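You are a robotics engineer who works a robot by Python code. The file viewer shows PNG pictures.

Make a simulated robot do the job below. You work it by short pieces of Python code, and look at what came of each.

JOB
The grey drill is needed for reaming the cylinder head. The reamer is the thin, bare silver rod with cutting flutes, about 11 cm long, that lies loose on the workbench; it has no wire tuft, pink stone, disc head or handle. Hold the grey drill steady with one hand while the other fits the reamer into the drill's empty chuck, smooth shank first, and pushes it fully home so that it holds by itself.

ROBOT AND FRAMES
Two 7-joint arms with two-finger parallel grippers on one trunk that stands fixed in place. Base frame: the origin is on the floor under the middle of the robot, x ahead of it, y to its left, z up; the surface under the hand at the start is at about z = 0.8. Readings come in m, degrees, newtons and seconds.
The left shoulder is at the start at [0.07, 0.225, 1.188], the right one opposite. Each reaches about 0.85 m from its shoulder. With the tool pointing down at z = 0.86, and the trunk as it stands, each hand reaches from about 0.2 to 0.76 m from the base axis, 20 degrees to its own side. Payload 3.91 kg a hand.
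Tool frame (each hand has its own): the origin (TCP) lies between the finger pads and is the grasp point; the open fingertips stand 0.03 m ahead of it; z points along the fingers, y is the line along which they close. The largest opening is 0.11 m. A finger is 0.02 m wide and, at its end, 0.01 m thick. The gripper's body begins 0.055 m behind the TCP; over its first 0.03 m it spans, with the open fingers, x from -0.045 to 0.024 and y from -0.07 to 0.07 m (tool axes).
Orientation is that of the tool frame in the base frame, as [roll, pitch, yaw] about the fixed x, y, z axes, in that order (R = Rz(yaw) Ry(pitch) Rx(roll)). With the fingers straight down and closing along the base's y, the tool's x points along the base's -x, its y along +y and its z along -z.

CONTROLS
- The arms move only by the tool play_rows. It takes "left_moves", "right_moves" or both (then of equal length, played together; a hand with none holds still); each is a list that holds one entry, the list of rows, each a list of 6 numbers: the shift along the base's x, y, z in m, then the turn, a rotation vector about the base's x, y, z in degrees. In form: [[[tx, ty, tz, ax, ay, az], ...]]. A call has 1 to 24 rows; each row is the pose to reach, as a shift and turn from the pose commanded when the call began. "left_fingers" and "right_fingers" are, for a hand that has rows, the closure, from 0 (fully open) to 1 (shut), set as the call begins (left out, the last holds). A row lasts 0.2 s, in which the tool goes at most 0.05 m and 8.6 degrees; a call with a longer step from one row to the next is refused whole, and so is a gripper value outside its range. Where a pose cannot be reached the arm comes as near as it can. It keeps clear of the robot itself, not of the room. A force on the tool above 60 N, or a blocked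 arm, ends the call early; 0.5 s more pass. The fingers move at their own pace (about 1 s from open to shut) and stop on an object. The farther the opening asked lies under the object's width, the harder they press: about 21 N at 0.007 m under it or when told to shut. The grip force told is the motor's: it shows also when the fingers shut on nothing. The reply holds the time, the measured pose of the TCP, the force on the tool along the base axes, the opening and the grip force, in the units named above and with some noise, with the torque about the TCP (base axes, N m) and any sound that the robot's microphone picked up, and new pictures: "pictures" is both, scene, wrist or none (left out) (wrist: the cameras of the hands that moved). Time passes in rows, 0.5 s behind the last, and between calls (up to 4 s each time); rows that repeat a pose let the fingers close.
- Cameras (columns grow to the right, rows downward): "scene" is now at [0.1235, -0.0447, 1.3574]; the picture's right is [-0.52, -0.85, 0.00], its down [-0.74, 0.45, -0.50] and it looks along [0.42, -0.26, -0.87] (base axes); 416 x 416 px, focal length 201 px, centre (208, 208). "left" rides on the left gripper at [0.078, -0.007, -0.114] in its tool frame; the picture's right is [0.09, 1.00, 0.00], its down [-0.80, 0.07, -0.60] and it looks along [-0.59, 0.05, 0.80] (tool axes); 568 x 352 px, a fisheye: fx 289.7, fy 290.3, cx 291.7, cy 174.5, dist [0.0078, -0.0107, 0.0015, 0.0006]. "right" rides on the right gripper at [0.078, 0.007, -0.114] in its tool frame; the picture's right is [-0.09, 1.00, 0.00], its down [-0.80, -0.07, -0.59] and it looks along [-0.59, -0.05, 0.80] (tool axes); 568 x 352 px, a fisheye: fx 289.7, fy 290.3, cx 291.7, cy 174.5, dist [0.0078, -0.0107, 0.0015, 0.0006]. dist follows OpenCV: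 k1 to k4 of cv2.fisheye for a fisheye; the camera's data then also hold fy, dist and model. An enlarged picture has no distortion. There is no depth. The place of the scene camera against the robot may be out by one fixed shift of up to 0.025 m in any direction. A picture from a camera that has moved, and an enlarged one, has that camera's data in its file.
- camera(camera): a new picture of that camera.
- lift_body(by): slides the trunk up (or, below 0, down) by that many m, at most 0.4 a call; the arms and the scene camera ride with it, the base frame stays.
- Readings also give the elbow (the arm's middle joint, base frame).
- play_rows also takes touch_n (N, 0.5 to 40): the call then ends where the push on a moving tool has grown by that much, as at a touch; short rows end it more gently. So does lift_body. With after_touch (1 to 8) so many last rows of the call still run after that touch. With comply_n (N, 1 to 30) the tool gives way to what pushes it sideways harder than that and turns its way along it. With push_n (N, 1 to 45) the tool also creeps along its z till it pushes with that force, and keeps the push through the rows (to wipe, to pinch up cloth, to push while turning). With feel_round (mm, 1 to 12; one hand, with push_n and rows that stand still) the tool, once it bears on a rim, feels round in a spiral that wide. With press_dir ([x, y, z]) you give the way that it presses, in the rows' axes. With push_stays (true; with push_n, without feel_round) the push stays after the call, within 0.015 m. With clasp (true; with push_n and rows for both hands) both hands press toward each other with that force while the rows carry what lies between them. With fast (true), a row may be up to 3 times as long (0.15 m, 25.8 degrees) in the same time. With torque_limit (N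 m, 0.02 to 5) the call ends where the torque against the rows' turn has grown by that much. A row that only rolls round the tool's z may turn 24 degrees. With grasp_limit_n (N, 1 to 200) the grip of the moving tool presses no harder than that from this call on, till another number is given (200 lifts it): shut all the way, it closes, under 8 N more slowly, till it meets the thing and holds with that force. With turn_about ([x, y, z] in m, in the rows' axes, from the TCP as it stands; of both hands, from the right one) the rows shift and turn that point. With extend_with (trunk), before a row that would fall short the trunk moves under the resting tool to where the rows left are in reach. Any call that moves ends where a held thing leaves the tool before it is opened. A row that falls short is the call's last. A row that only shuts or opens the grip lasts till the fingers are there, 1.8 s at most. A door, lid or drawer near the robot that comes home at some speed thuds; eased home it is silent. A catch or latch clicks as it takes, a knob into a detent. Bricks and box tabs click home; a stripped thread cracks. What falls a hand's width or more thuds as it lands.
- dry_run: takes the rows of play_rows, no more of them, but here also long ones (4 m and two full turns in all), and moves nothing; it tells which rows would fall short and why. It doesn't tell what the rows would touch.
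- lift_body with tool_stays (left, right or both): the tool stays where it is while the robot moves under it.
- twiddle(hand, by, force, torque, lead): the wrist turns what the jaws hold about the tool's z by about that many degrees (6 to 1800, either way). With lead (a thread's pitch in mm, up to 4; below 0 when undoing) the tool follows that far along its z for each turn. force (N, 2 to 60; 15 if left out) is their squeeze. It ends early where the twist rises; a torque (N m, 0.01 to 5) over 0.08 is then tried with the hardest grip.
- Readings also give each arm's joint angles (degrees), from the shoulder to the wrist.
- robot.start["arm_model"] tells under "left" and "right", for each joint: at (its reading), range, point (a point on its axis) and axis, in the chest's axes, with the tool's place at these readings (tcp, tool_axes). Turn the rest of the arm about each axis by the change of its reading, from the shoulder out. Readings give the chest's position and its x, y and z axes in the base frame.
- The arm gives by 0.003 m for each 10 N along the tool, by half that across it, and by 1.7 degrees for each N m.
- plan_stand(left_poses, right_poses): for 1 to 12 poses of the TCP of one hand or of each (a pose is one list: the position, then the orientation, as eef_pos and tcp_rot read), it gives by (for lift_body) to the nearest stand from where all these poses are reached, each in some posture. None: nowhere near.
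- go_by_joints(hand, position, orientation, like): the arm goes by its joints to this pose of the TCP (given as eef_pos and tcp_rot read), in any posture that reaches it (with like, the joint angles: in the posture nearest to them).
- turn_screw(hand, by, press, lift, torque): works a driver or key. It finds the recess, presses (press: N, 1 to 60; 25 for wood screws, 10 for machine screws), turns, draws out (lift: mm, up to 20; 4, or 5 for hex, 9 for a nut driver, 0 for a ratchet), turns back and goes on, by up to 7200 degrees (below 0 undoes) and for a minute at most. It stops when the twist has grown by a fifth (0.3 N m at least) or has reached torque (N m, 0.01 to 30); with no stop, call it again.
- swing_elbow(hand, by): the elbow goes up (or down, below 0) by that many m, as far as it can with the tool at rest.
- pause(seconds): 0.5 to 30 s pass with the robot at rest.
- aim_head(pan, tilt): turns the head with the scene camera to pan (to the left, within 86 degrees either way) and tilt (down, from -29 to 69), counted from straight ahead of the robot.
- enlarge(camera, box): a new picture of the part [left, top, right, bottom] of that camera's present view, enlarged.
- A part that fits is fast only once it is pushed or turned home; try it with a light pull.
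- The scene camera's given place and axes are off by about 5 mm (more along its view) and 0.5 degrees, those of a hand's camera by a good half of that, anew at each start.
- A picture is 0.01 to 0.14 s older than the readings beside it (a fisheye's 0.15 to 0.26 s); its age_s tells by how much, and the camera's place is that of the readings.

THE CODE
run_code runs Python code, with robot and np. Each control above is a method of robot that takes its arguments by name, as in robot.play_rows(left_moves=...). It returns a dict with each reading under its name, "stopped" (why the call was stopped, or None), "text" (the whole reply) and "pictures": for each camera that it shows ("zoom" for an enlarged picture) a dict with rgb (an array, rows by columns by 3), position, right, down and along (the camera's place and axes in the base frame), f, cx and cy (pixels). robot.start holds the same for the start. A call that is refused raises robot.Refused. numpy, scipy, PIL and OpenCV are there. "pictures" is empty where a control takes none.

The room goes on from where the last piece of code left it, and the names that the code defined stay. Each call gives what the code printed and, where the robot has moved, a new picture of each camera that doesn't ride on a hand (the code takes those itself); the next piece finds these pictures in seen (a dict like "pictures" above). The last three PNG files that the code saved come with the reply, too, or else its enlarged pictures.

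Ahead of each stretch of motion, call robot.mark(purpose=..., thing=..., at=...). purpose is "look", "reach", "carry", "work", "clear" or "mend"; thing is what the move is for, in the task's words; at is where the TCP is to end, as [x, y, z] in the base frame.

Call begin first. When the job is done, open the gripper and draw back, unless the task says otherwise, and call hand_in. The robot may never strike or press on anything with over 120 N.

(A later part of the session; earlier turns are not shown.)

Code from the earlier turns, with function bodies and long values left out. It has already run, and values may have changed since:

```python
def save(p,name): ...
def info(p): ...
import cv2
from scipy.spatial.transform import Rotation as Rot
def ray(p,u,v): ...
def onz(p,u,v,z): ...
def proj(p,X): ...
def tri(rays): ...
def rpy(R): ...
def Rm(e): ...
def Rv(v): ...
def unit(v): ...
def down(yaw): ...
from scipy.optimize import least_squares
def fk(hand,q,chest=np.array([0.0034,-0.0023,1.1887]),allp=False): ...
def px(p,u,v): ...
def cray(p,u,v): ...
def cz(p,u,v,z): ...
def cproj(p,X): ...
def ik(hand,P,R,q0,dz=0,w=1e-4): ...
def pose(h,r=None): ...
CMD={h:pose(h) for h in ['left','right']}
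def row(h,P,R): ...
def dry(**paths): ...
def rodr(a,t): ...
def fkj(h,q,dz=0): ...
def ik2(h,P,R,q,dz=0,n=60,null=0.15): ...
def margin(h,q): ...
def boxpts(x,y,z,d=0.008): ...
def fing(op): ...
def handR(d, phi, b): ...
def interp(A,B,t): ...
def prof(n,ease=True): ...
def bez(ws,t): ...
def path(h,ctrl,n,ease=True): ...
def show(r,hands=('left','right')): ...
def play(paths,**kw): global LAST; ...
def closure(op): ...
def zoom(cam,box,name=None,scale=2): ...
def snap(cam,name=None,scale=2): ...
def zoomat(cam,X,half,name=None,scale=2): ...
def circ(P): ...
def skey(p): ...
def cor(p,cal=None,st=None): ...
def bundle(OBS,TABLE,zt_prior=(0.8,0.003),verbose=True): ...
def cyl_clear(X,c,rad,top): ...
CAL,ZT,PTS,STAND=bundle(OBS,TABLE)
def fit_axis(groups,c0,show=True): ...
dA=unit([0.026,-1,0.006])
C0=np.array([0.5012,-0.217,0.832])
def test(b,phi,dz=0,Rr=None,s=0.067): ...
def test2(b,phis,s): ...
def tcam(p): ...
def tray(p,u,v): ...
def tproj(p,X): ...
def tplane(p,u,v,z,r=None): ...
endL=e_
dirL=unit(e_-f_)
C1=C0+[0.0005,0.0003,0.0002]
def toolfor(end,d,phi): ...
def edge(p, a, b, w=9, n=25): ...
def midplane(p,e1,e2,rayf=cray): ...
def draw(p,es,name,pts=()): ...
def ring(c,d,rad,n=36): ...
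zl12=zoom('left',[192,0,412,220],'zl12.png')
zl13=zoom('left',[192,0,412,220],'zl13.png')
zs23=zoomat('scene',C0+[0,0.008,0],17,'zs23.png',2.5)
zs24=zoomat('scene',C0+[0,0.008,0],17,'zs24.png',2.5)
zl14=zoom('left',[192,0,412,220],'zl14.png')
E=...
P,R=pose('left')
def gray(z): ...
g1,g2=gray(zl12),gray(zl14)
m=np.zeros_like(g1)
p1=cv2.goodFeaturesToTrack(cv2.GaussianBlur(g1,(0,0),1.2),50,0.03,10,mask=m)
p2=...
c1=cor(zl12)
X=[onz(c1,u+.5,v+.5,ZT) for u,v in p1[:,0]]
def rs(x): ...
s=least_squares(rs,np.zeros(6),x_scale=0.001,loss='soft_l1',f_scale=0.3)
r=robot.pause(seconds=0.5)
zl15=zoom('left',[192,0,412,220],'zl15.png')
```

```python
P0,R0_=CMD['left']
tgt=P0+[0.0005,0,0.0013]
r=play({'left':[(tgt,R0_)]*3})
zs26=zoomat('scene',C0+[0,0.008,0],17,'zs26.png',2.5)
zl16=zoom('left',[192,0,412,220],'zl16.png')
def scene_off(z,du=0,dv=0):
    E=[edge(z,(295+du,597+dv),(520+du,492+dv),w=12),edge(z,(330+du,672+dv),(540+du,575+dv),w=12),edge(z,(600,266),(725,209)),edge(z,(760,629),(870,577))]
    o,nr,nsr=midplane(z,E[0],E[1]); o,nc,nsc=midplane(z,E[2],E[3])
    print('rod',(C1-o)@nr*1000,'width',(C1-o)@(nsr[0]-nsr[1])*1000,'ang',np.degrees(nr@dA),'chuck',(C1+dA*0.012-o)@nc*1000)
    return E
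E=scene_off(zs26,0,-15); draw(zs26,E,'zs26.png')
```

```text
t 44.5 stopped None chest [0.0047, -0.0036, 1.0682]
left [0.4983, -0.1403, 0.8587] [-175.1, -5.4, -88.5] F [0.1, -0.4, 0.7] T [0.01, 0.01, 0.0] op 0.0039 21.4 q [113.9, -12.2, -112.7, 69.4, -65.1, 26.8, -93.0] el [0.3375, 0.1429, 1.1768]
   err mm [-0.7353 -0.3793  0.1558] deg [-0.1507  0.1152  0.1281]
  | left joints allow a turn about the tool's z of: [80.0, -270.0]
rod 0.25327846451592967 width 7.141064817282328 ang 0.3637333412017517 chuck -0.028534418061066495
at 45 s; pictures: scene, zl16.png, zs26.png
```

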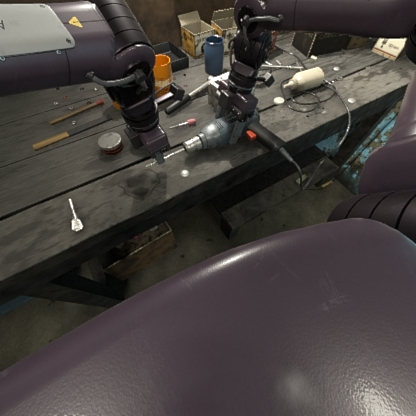

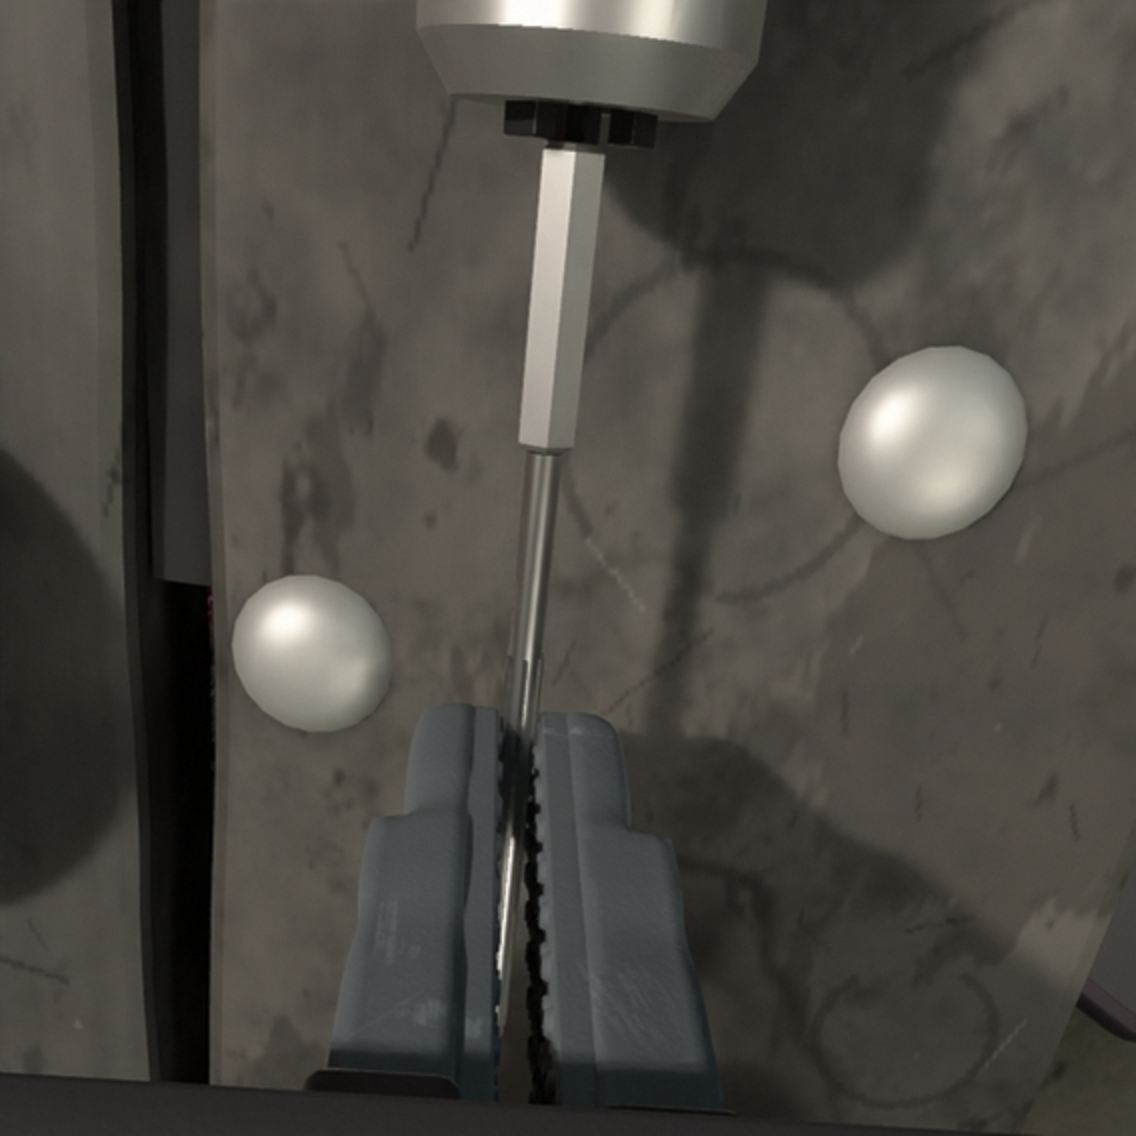

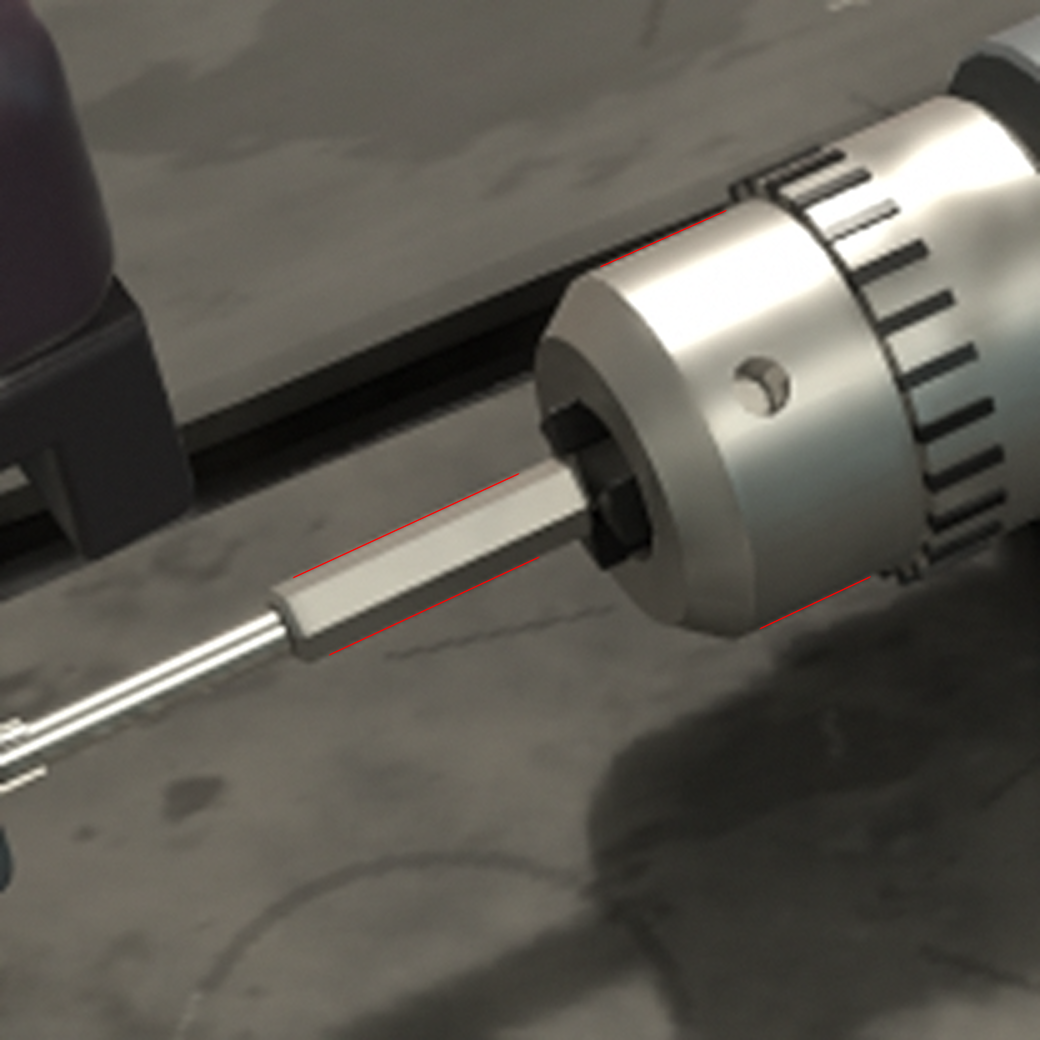

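```python
P0,R0_=CMD['left']; PIN=pose('left')[0]
ws=[(P0+dA*d,R0_) for d in [0.001,0.002,0.003,0.004,0.0055,0.007,0.009,0.011,0.013,0.015]]
r=play({'left':ws},touch_n=3.0)
zs27=zoomat('scene',C0+[0,0.008,0],17,'zs27.png',2.5)
zl17=zoom('left',[192,0,412,220],'zl17.png')
print('advance',(pose('left')[0]-PIN)@dA)
```

```text
t 47.0 stopped None chest [0.0048, -0.0036, 1.0682]
left [0.4996, -0.1543, 0.8576] [-175.1, -5.4, -88.6] F [-0.8, 0.2, 0.5] T [-0.03, 0.04, -0.03] op 0.0039 21.6 q [113.6, -15.5, -113.3, 65.3, -65.2, 28.3, -93.5] el [0.3356, 0.1271, 1.1721]
   err mm [ 0.1749  0.6154 -1.0342] deg [-0.1506  0.1153  0.0281]
  | left joints allow a turn about the tool's z of: [50.0, -280.0]
advance 0.0140222089818456
at 47 s; pictures: scene, zs27.png, zl17.png
```

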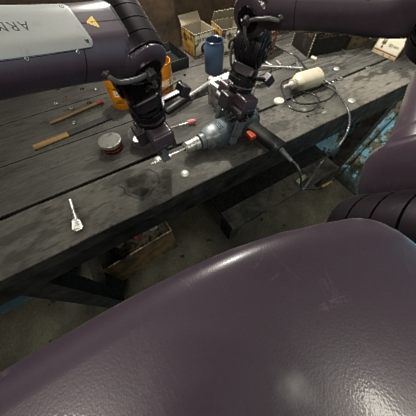

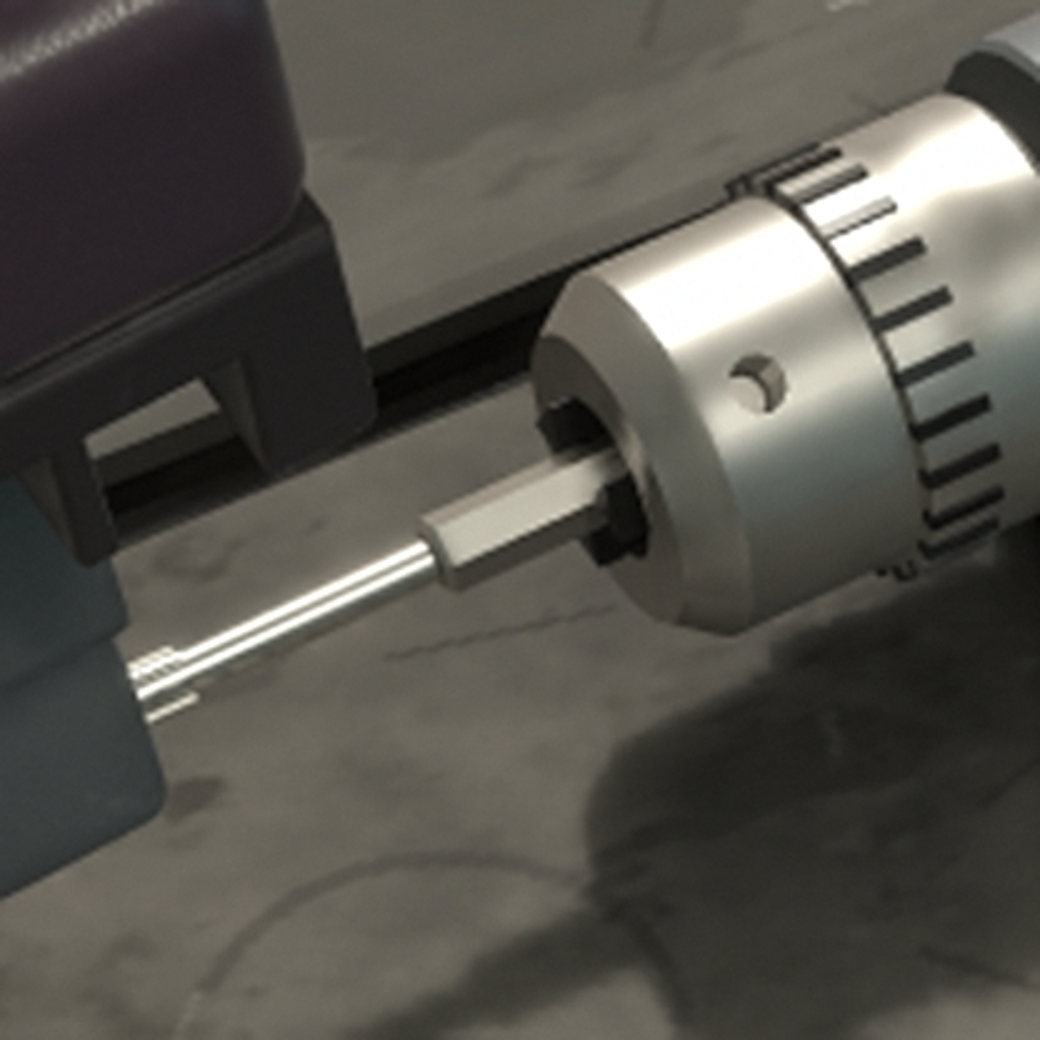

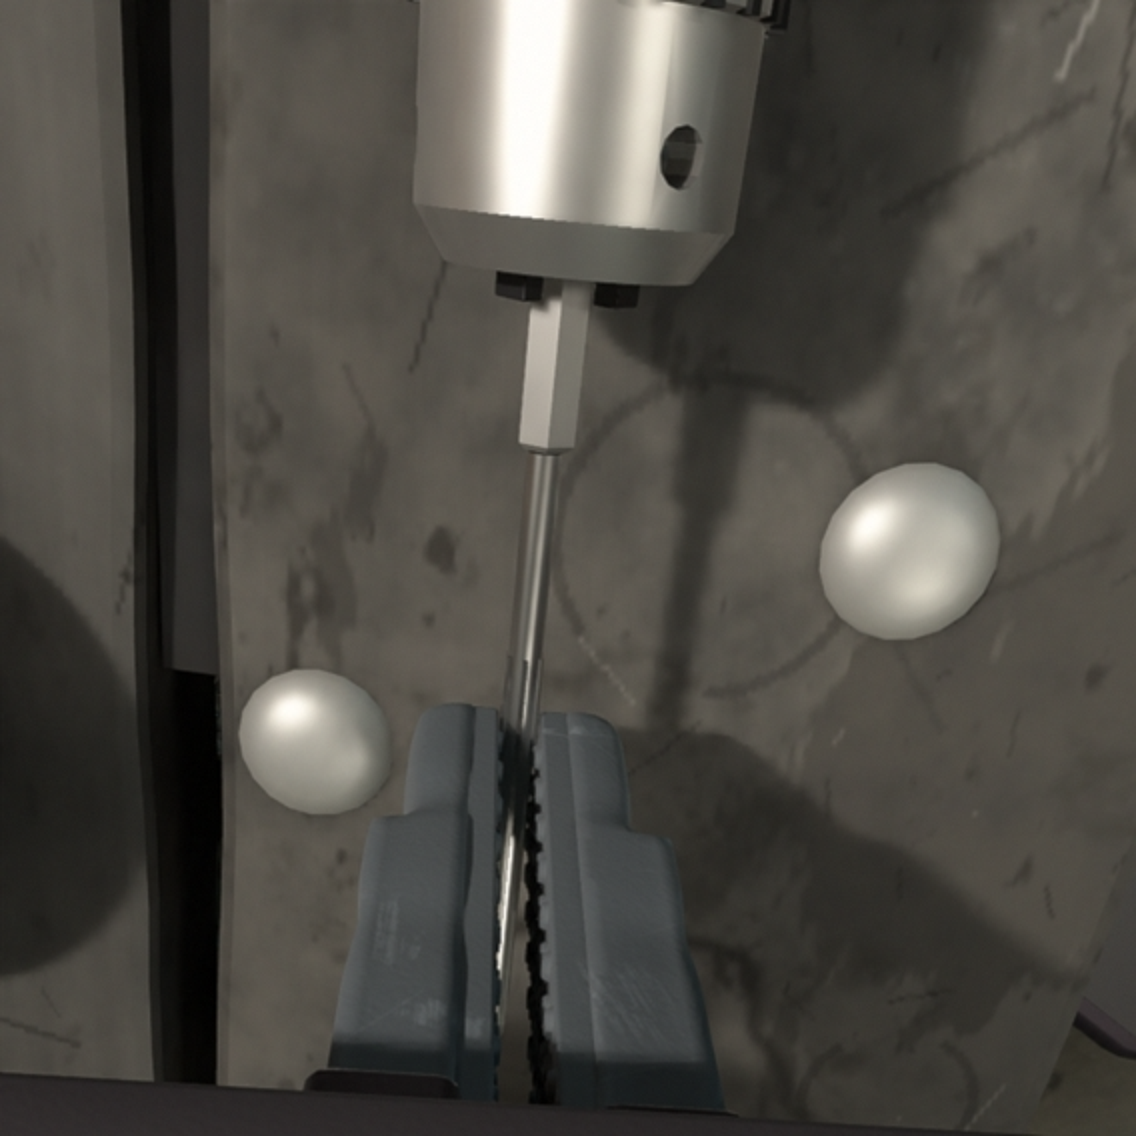

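```python
P0,R0_=CMD['left']; tip0=P0+R0_@endL
def ins(d,roll,dx=-0.0004,dz=0.0):
    Rn=Rv(dA*roll)@R0_; return tip0+dA*d+np.array([dx,0,dz])-Rn@endL,Rn
print(ins(0,10)[1][:,2],R0_[:,2])
ds=np.arange(0.002,0.0301,0.002)
for rmax in [0,5,10,15]:
    print(rmax,dry(left=[ins(d,rmax*min(1,d/0.012)) for d in ds])[:150])
```

```text
[ 0.2606 -0.0845 -0.9617] [ 0.0896 -0.0891 -0.992 ]
0 left hand would fall short: row 14, 15 (row 14: the arm would meet the robot's body; short by 0.004 m and 0.0 degrees; no clear posture reaches the la
5 every row is in reach
10 every row is in reach
15 every row is in reach
at 47 s; pictures: scene
```

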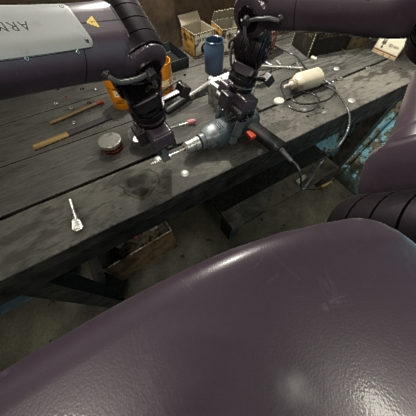

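```python
ds=list(np.arange(0.0015,0.0241,0.0015))
r=play({'left':[ins(d,4*min(1,d/0.009)) for d in ds]},touch_n=8.0)
show(r,['right'])
zs28=zoomat('scene',C0+[0,0.008,0],17,'zs28.png',2.5)
zl18=zoom('left',[192,0,412,220],'zl18.png')
print('advance',(pose('left')[0]-PIN)@dA)
```

```text
t 48.6 stopped stopped in row 6 (left hand): the force on the tool changed by as much as was asked; the commanded pose now lies on the row's line, as far along as the tool got chest [0.005, -0.0032, 1.0682]
left [0.4972, -0.1578, 0.8572] [-171.8, -4.5, -88.6] F [-0.7, -0.1, 0.0] T [0.07, 0.01, -0.02] op 0.0039 21.0 q [114.4, -16.4, -113.1, 66.9, -65.2, 25.0, -91.5] el [0.3304, 0.1223, 1.1737]
   err mm [0. 0. 0.] deg [0. 0. 0.]
  | left joints allow a turn about the tool's z of: [50.0, -270.0]
  | heard: snap
  | stopped in row 6 (left hand): the force on the tool changed by as much as was asked; the commanded pose now lies on the row's line, as far along as the tool got
t 48.6 stopped stopped in row 6 (left hand): the force on the tool changed by as much as was asked; the commanded pose now lies on the row's line, as far along as the tool got chest [0.005, -0.0032, 1.0682]
right [0.508, -0.3597, 0.8429] [179.7, 15.0, -88.7] F [-2.5, 2.2, -0.5] T [0.07, -0.16, -0.1] op 0.0707 20.9 q [121.8, 58.7, -129.5, 86.7, -72.8, 30.1, 25.3] el [0.2187, -0.4725, 1.1449]
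   err mm [1.2494 0.7899 0.395 ] deg [-0.0071  0.2897 -0.1117]
  | left joints allow a turn about the tool's z of: [50.0, -270.0]
  | heard: snap
  | stopped in row 6 (left hand): the force on the tool changed by as much as was asked; the commanded pose now lies on the row's line, as far along as the tool got
advance 0.01745618670330363
at 49 s; pictures: scene, zs28.png, zl18.png
```

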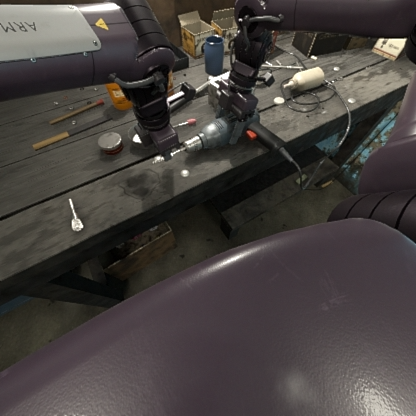

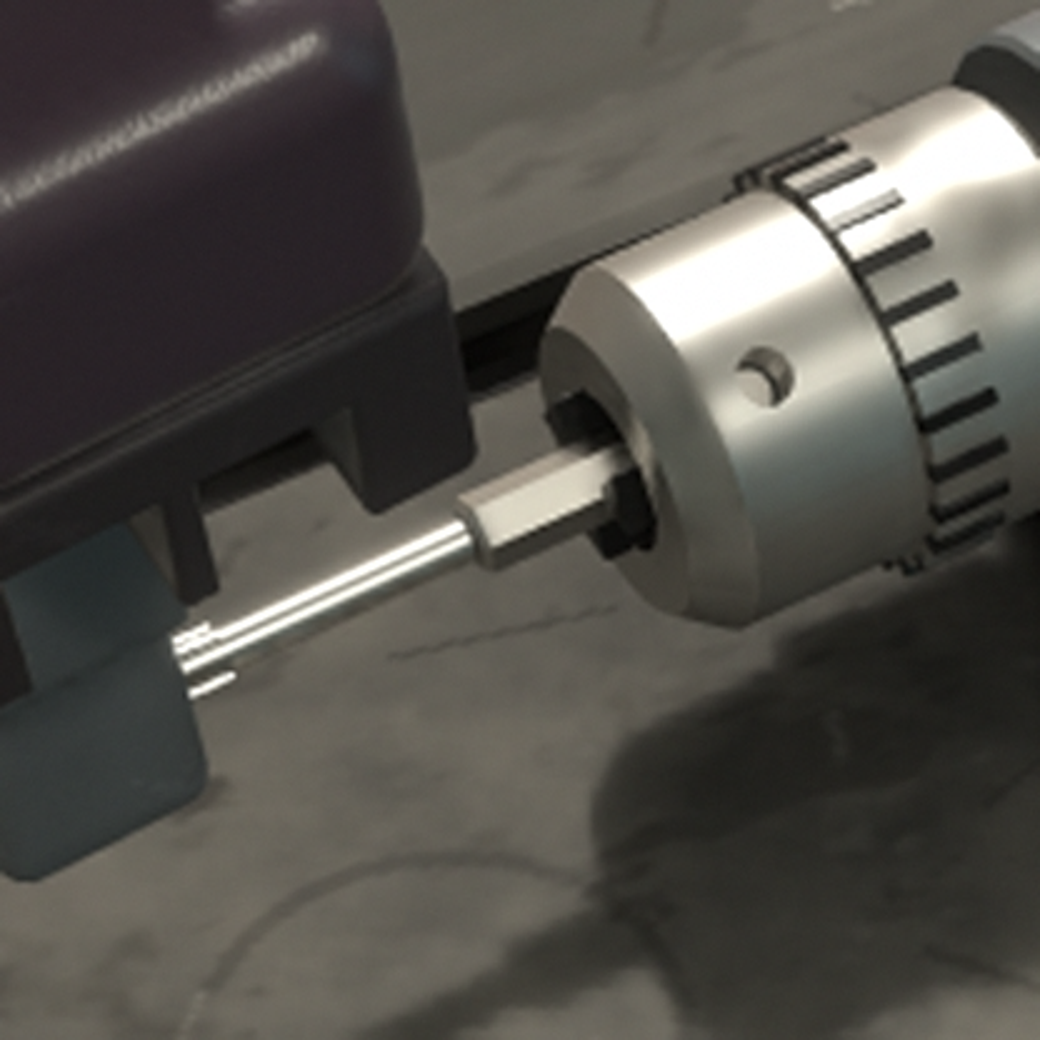

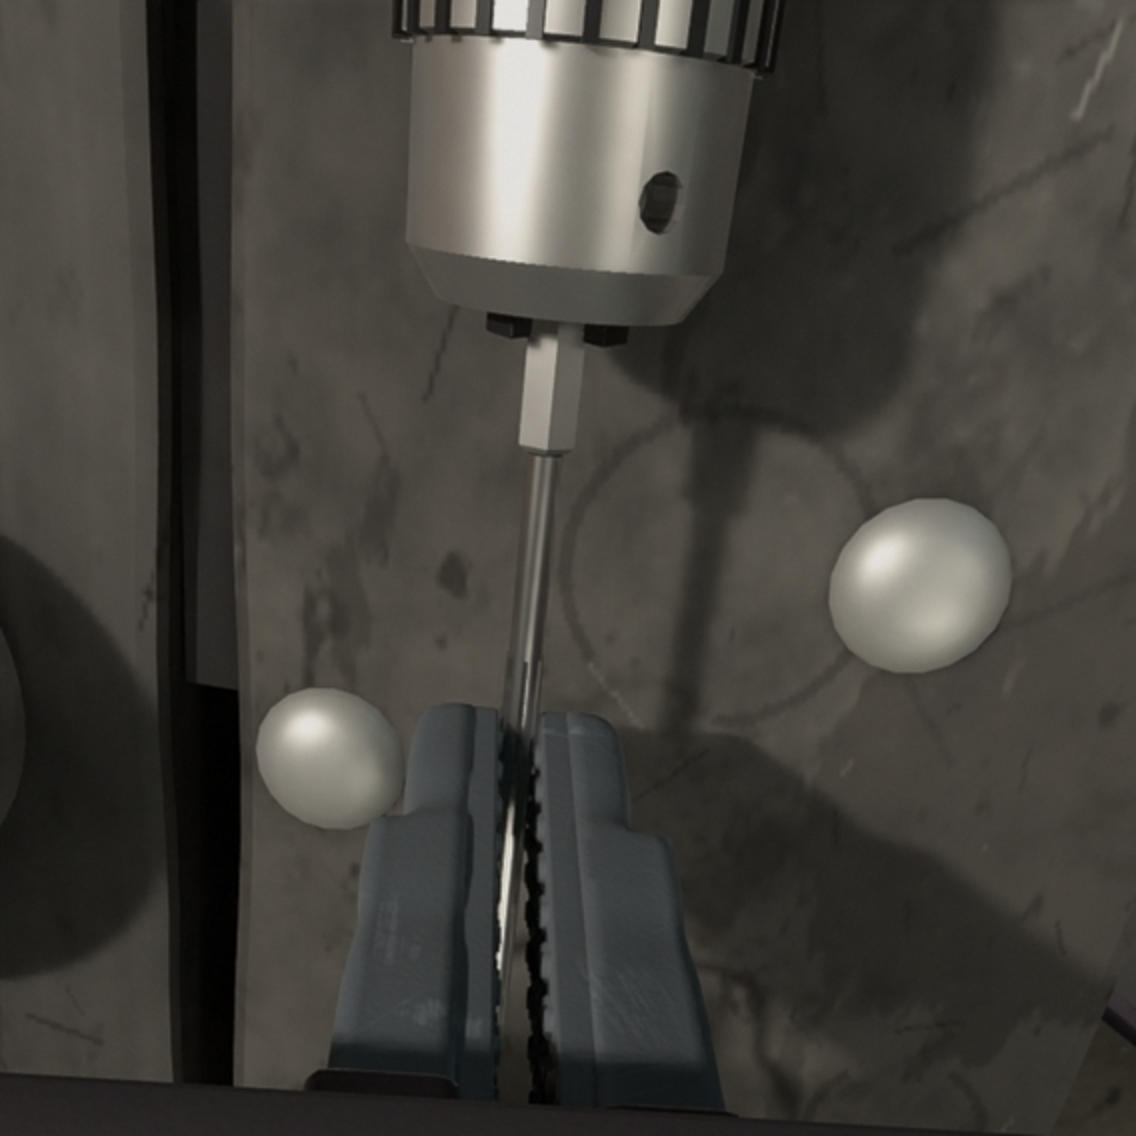

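```python
P0,R0_=CMD['left']
r=play({'left':[(P0+dA*d,R0_) for d in np.arange(0.001,0.0101,0.001)]},touch_n=15.0)
show(r,['right'])
zs29=zoomat('scene',C0+[0,0.008,0],17,'zs29.png',2.5)
zl19=zoom('left',[192,0,412,220],'zl19.png')
print('advance',(pose('left')[0]-PIN)@dA)
```

```text
t 51.1 stopped None chest [0.0043, -0.0025, 1.0669]
left [0.4999, -0.1633, 0.859] [-171.7, -4.5, -88.9] F [-1.9, 10.4, 0.1] T [0.3, 0.06, 0.05] op 0.0039 21.4 q [114.3, -17.5, -113.3, 65.6, -65.3, 25.3, -91.8] el [0.3288, 0.1174, 1.1756]
   err mm [2.4401 4.4964 1.74  ] deg [ 0.0022 -0.0997 -0.2922]
  | left joints allow a turn about the tool's z of: [20.0, -270.0]
t 51.1 stopped None chest [0.0043, -0.0025, 1.0669]
right [0.5083, -0.363, 0.8428] [179.9, 14.9, -88.9] F [1.4, -6.0, 0.2] T [-0.11, -0.3, -0.22] op 0.0707 21.1 q [121.9, 59.0, -129.6, 86.6, -72.9, 29.9, 25.0] el [0.2176, -0.4732, 1.1457]
   err mm [ 1.5494 -2.5101  0.295 ] deg [-0.1022  0.0943 -0.3636]
  | left joints allow a turn about the tool's z of: [20.0, -270.0]
advance 0.023035200927644942
at 51 s; pictures: scene, zs29.png, zl19.png
```

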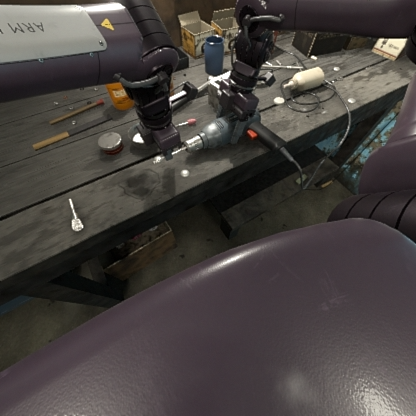

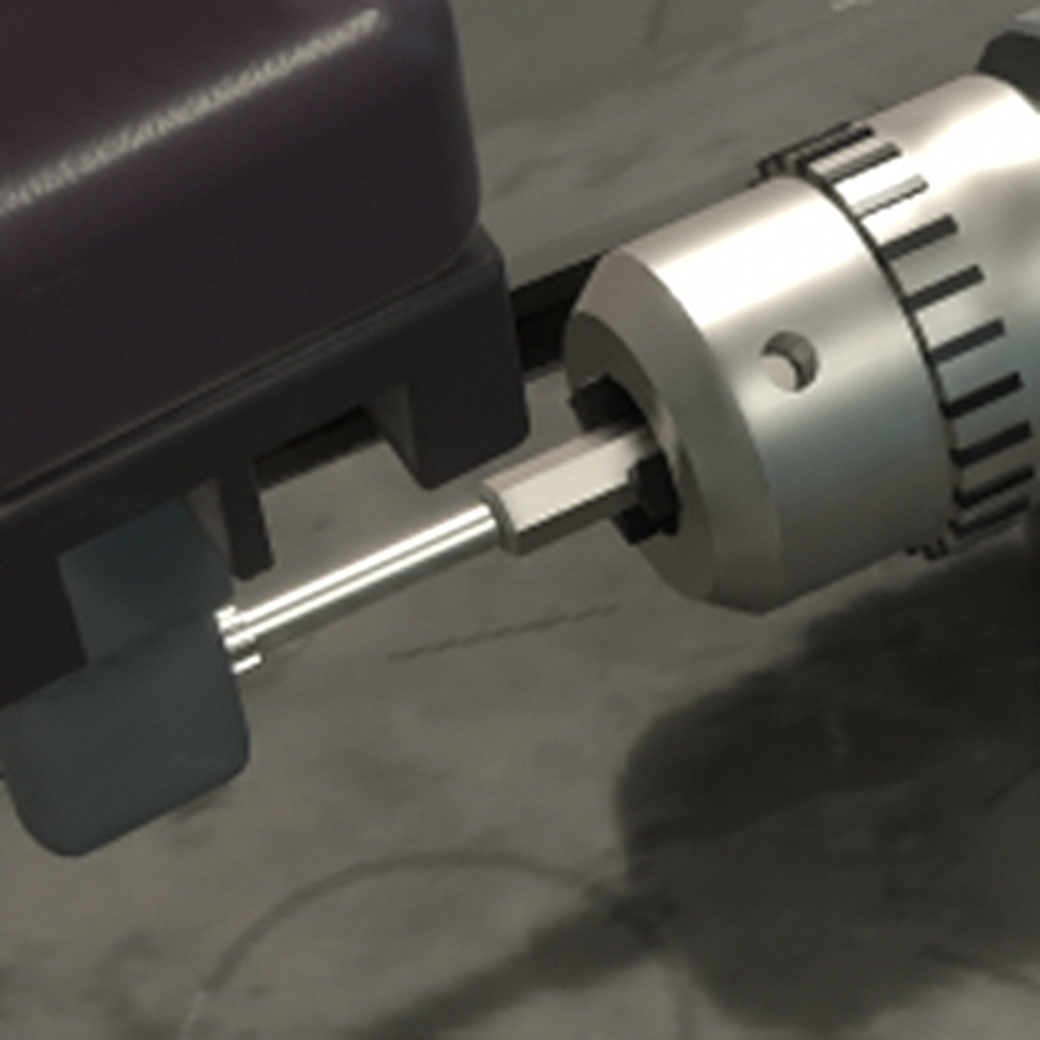

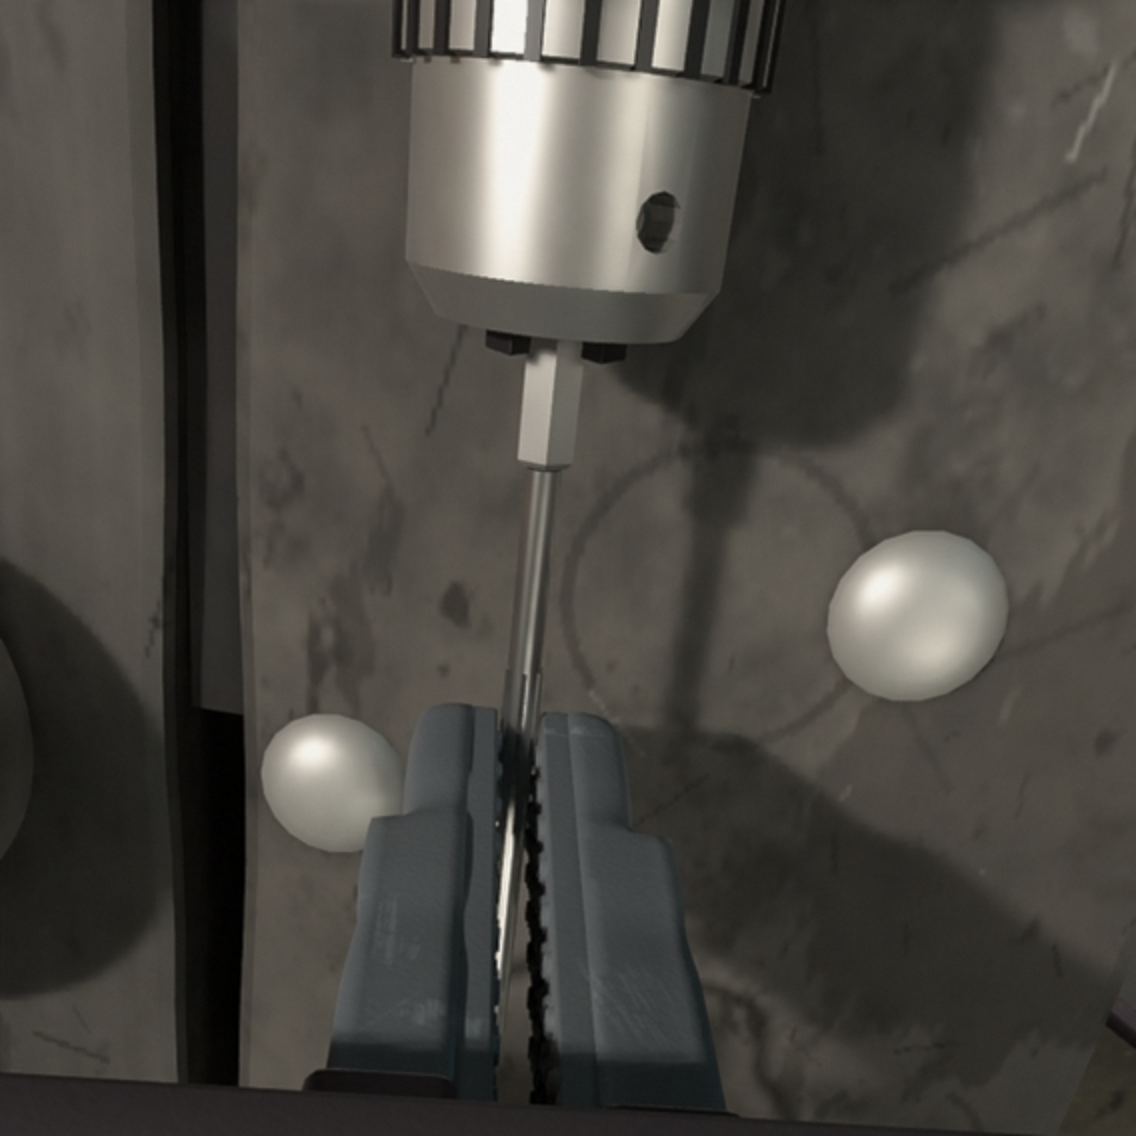

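```python
P0,R0_=CMD['left']
robot.mark(purpose='work',thing='reamer (light pull to check that it holds)',at=[float(a) for a in P0-dA*0.012])
r=play({'left':[(P0-dA*d,R0_) for d in [0.002,0.005,0.008,0.0095,0.011,0.012,0.012,0.012]]})
show(r,['right'])
zs30=zoomat('scene',C0+[0,0.008,0],17,'zs30.png',2.5)
zl20=zoom('left',[192,0,412,220],'zl20.png')
print('advance',(pose('left')[0]-PIN)@dA)
```

```text
t 52.9 stopped None chest [0.0053, -0.0044, 1.0675]
left [0.497, -0.159, 0.8588] [-171.5, -5.9, -89.1] F [0.9, -7.5, -1.4] T [-0.18, -0.04, 0.09] op 0.0039 20.7 q [114.2, -14.7, -112.3, 69.0, -64.1, 23.6, -90.9] el [0.3336, 0.1294, 1.1785]
   err mm [-0.148  -3.1993  1.612 ] deg [-1.3937 -0.3268 -0.4728]
  | left joints allow a turn about the tool's z of: [50.0, -270.0]
t 52.9 stopped None chest [0.0053, -0.0044, 1.0675]
right [0.5083, -0.3597, 0.8429] [179.9, 15.1, -88.5] F [-1.2, 1.7, 1.4] T [0.08, -0.19, 0.04] op 0.0707 21.4 q [121.8, 58.9, -129.3, 87.1, -72.8, 29.9, 25.2] el [0.2176, -0.4732, 1.1457]
   err mm [1.5494 0.7899 0.395 ] deg [0.0974 0.0991 0.0366]
  | left joints allow a turn about the tool's z of: [50.0, -270.0]
advance 0.018660158165729128
at 53 s; pictures: scene, zs30.png, zl20.png
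```

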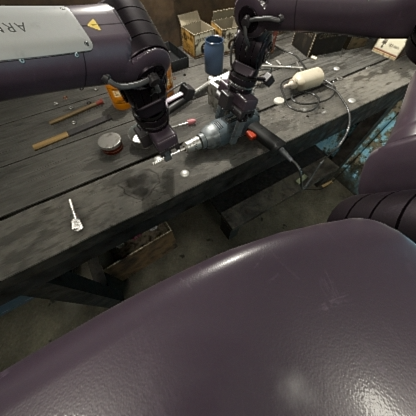

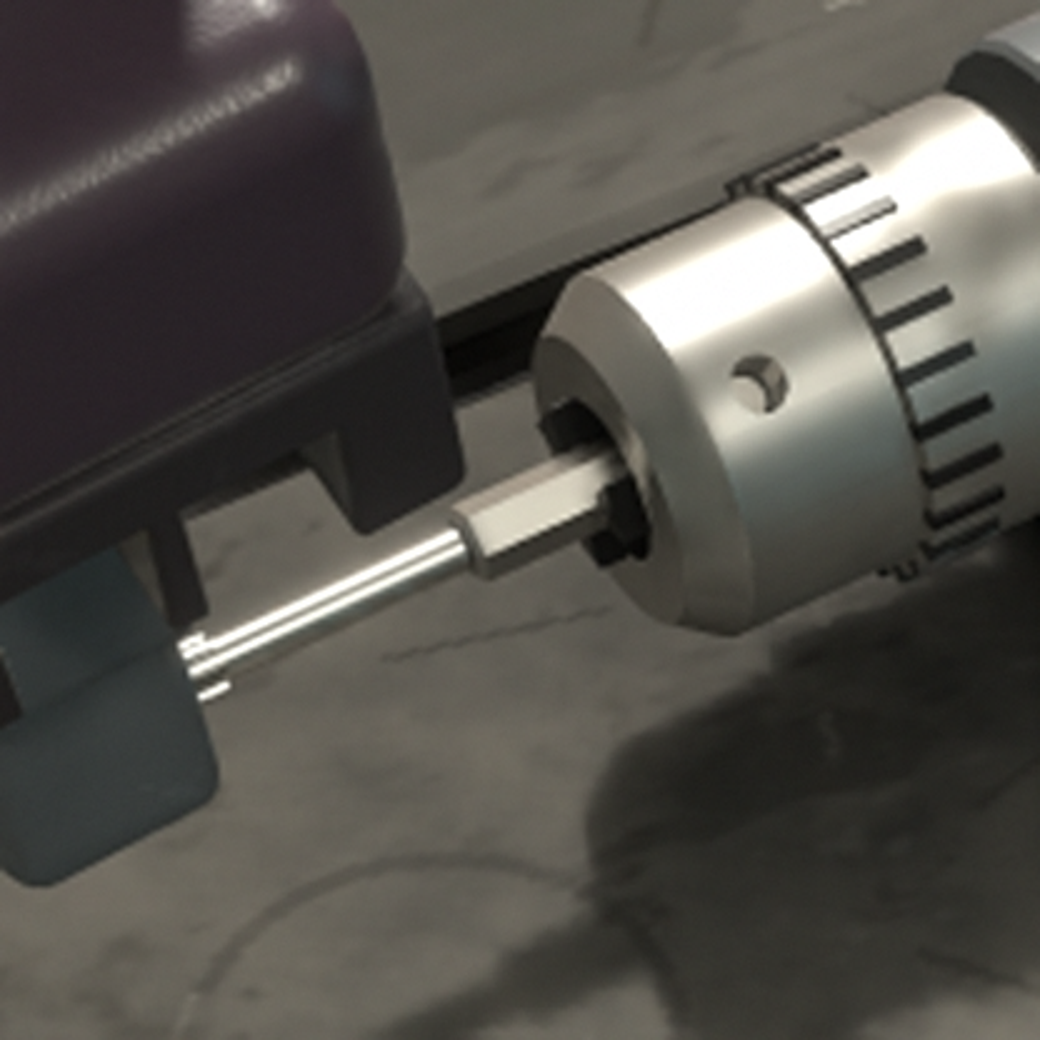

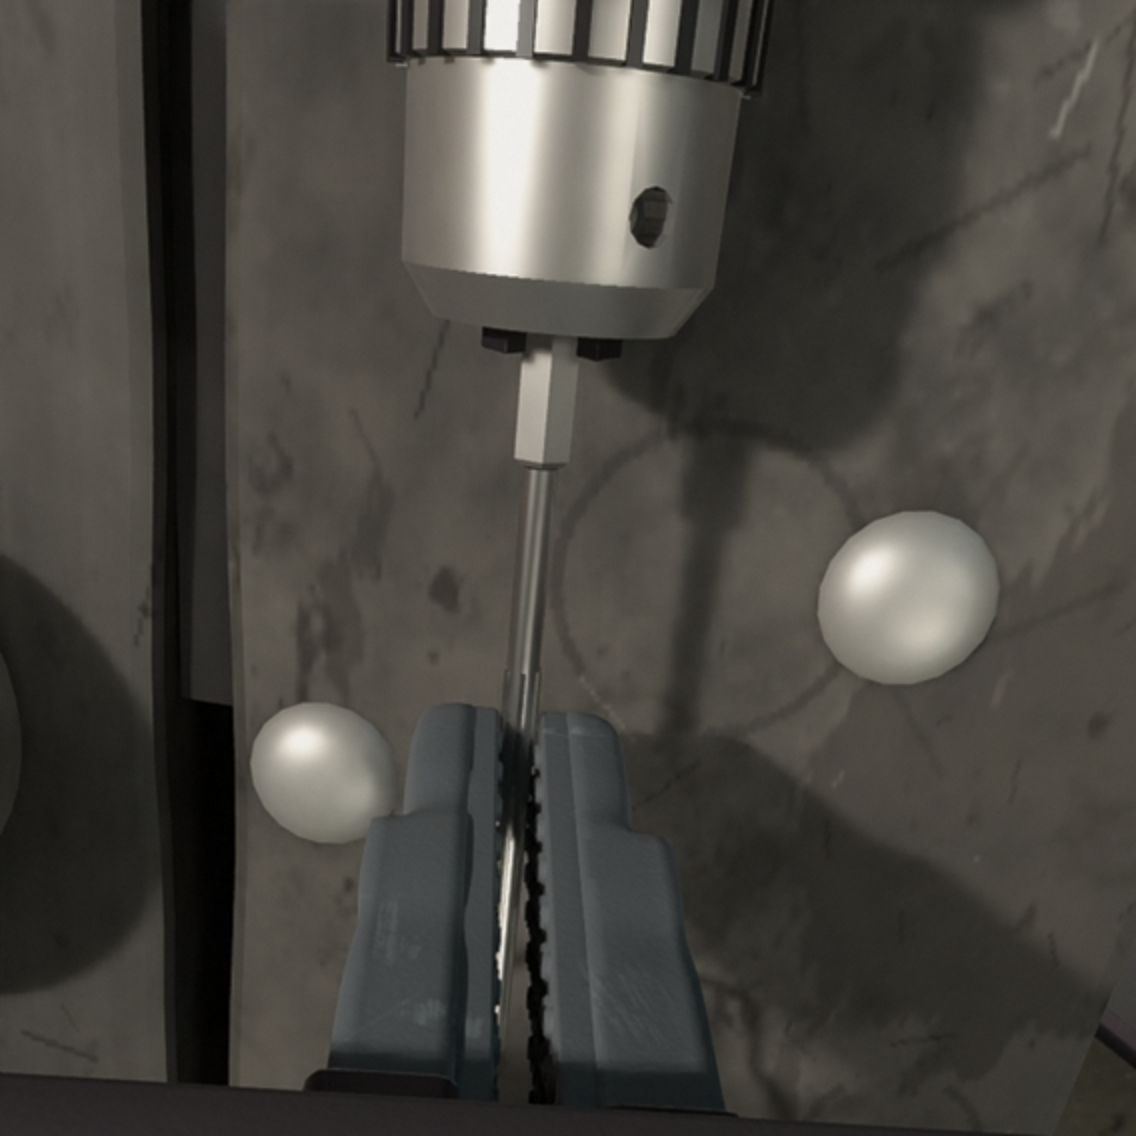

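```python
P0,R0_=CMD['left']
PLc=np.array([0.46,0.02,0.96])
robot.mark(purpose='clear',thing='reamer',at=[float(a) for a in PLc])
r=play({'left':[(P0,R0_)]},left_fingers=closure(0.045))
if r['left_opening']>0.03:
    ws=path('left',[(P0+[0,0.03,0.07],R0_),(PLc,R0_)],8)
    t1=dry(left=ws); print(t1)
    if t1.startswith('every'):
        r=play({'left':ws},left_fingers=0.0)
zs31=zoomat('scene',C0+[0,0.03,0],36,'zs31.png',2.5)
```

```text
t 54.9 stopped None chest [0.0043, -0.0037, 1.0672]
left [0.4969, -0.1594, 0.8587] [-171.7, -5.9, -88.9] F [0.0, 0.3, -0.7] T [-0.02, 0.02, 0.03] op 0.0456 0.1 q [114.1, -15.1, -112.3, 68.4, -64.2, 23.9, -90.9] el [0.3333, 0.1274, 1.1784]
   err mm [-0.248  -3.5993  1.512 ] deg [-1.3975 -0.1301 -0.2909]
  | left joints allow a turn about the tool's z of: [40.0, -270.0]
every row is in reach
t 57.0 stopped None chest [0.0045, -0.0015, 1.0685]
left [0.4601, 0.0216, 0.9607] [-171.7, -5.5, -89.1] F [-0.2, 0.5, 0.4] T [0.02, 0.01, 0.01] op 0.1099 0.1 q [131.0, 20.2, -109.3, 104.8, -69.1, 27.8, -92.4] el [0.2911, 0.3101, 1.2528]
   err mm [0.1 1.6 0.7] deg [-0.9978 -0.1197 -0.4913]
  | left joints allow a turn about the tool's z of: [100.0, -270.0]
at 57 s; pictures: scene, zs31.png
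```

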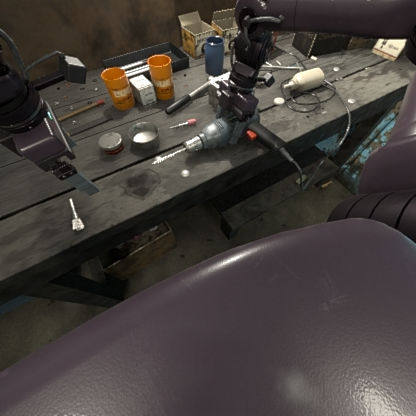

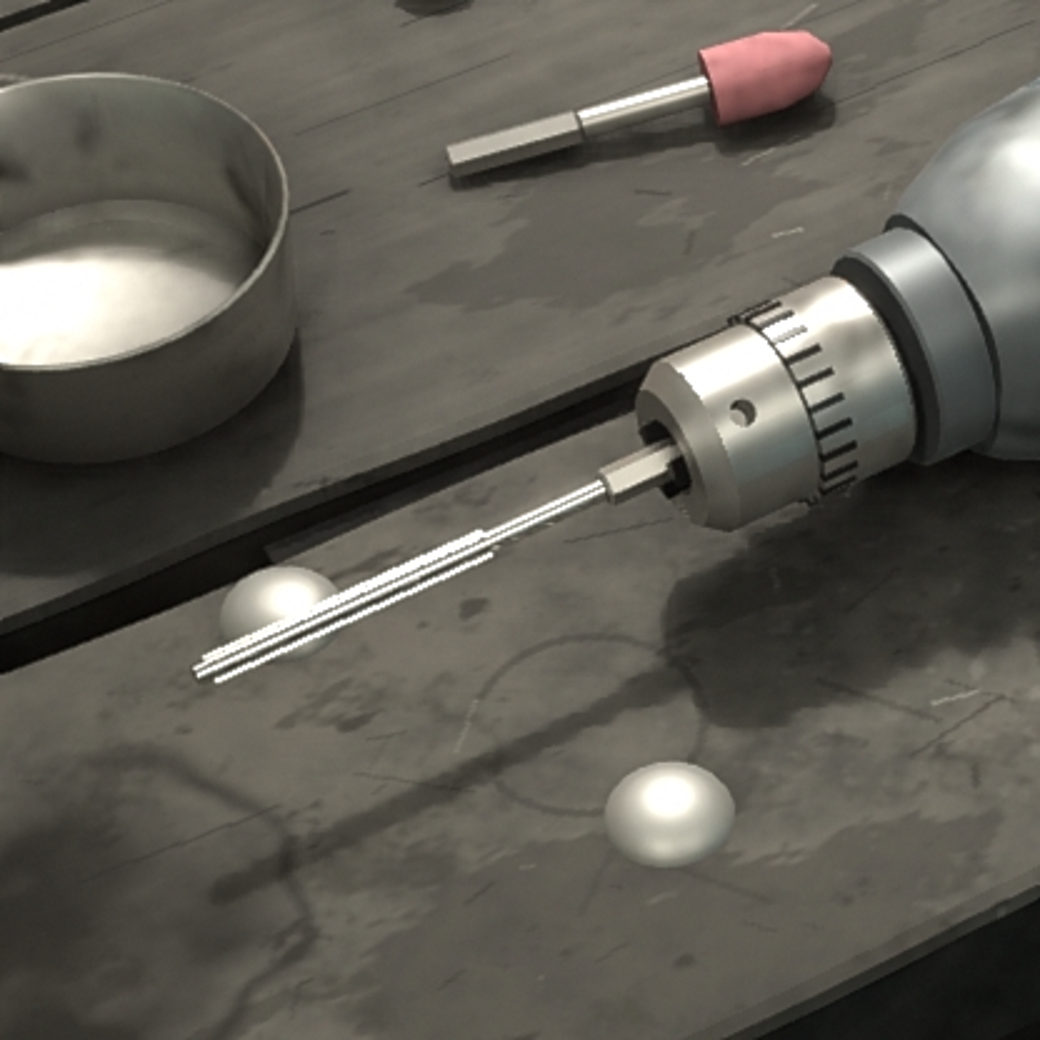

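```python
P0,R0_=CMD['right']
PRc=np.array([0.49,-0.40,1.0]); RRc=Rv([0,-18,0])@R0_
ws=path('right',[(P0-R0_[:,2]*0.07,R0_),(P0-R0_[:,2]*0.13,R0_),(PRc,RRc)],10)
t1=dry(right=ws); print(t1)
print([tuple((w[0]+w[1]@[0,0,0.03]).round(3).tolist()) for w in ws])
robot.mark(purpose='clear',thing='grey drill',at=[float(a) for a in PRc])
if t1.startswith('every'):
    r=play({'right':[(P0,R0_)]},right_fingers=closure(0.098))
    if r['right_opening']>0.09:
        r=play({'right':ws},right_fingers=0.0)
zs32=zoomat('scene',C0+[0,0.008,0],17,'zs32.png',2.5)
zs33=zoom('scene',[55,25,305,275],'zs33.png',2.5)
```

```text
every row is in reach
[(0.507, -0.356, 0.824), (0.507, -0.361, 0.843), (0.507, -0.367, 0.865), (0.507, -0.372, 0.886), (0.506, -0.377, 0.906), (0.505, -0.382, 0.924), (0.504, -0.386, 0.94), (0.502, -0.389, 0.955), (0.5, -0.391, 0.967), (0.499, -0.392, 0.972)]
t 57.8 stopped None chest [0.0049, -0.0019, 1.0684]
right [0.5088, -0.36, 0.8433] [179.7, 14.8, -88.8] F [-0.1, -0.6, -0.1] T [0.01, 0.03, 0.0] op 0.0978 0.0 q [121.7, 58.8, -129.4, 86.7, -72.9, 29.9, 25.2] el [0.2185, -0.4738, 1.1471]
   err mm [2.0494 0.4899 0.795 ] deg [-0.2067  0.2851 -0.2122]
  | right joints allow a turn about the tool's z of: [150.0, -200.0]
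t 60.3 stopped None chest [0.004, -0.0015, 1.0679]
right [0.4922, -0.3986, 1.0017] [-161.7, 13.8, -84.3] F [0.1, 0.2, -0.4] T [-0.02, 0.0, -0.01] op 0.1097 0.0 q [151.3, 70.8, -131.7, 94.3, -84.1, 26.9, 19.1] el [0.1352, -0.504, 1.1602]
   err mm [2.2 1.4 1.7] deg [-0.0165  0.2395 -0.38  ]
  | right joints allow a turn about the tool's z of: [150.0, -190.0]
at 60 s; pictures: scene, zs32.png, zs33.png
```

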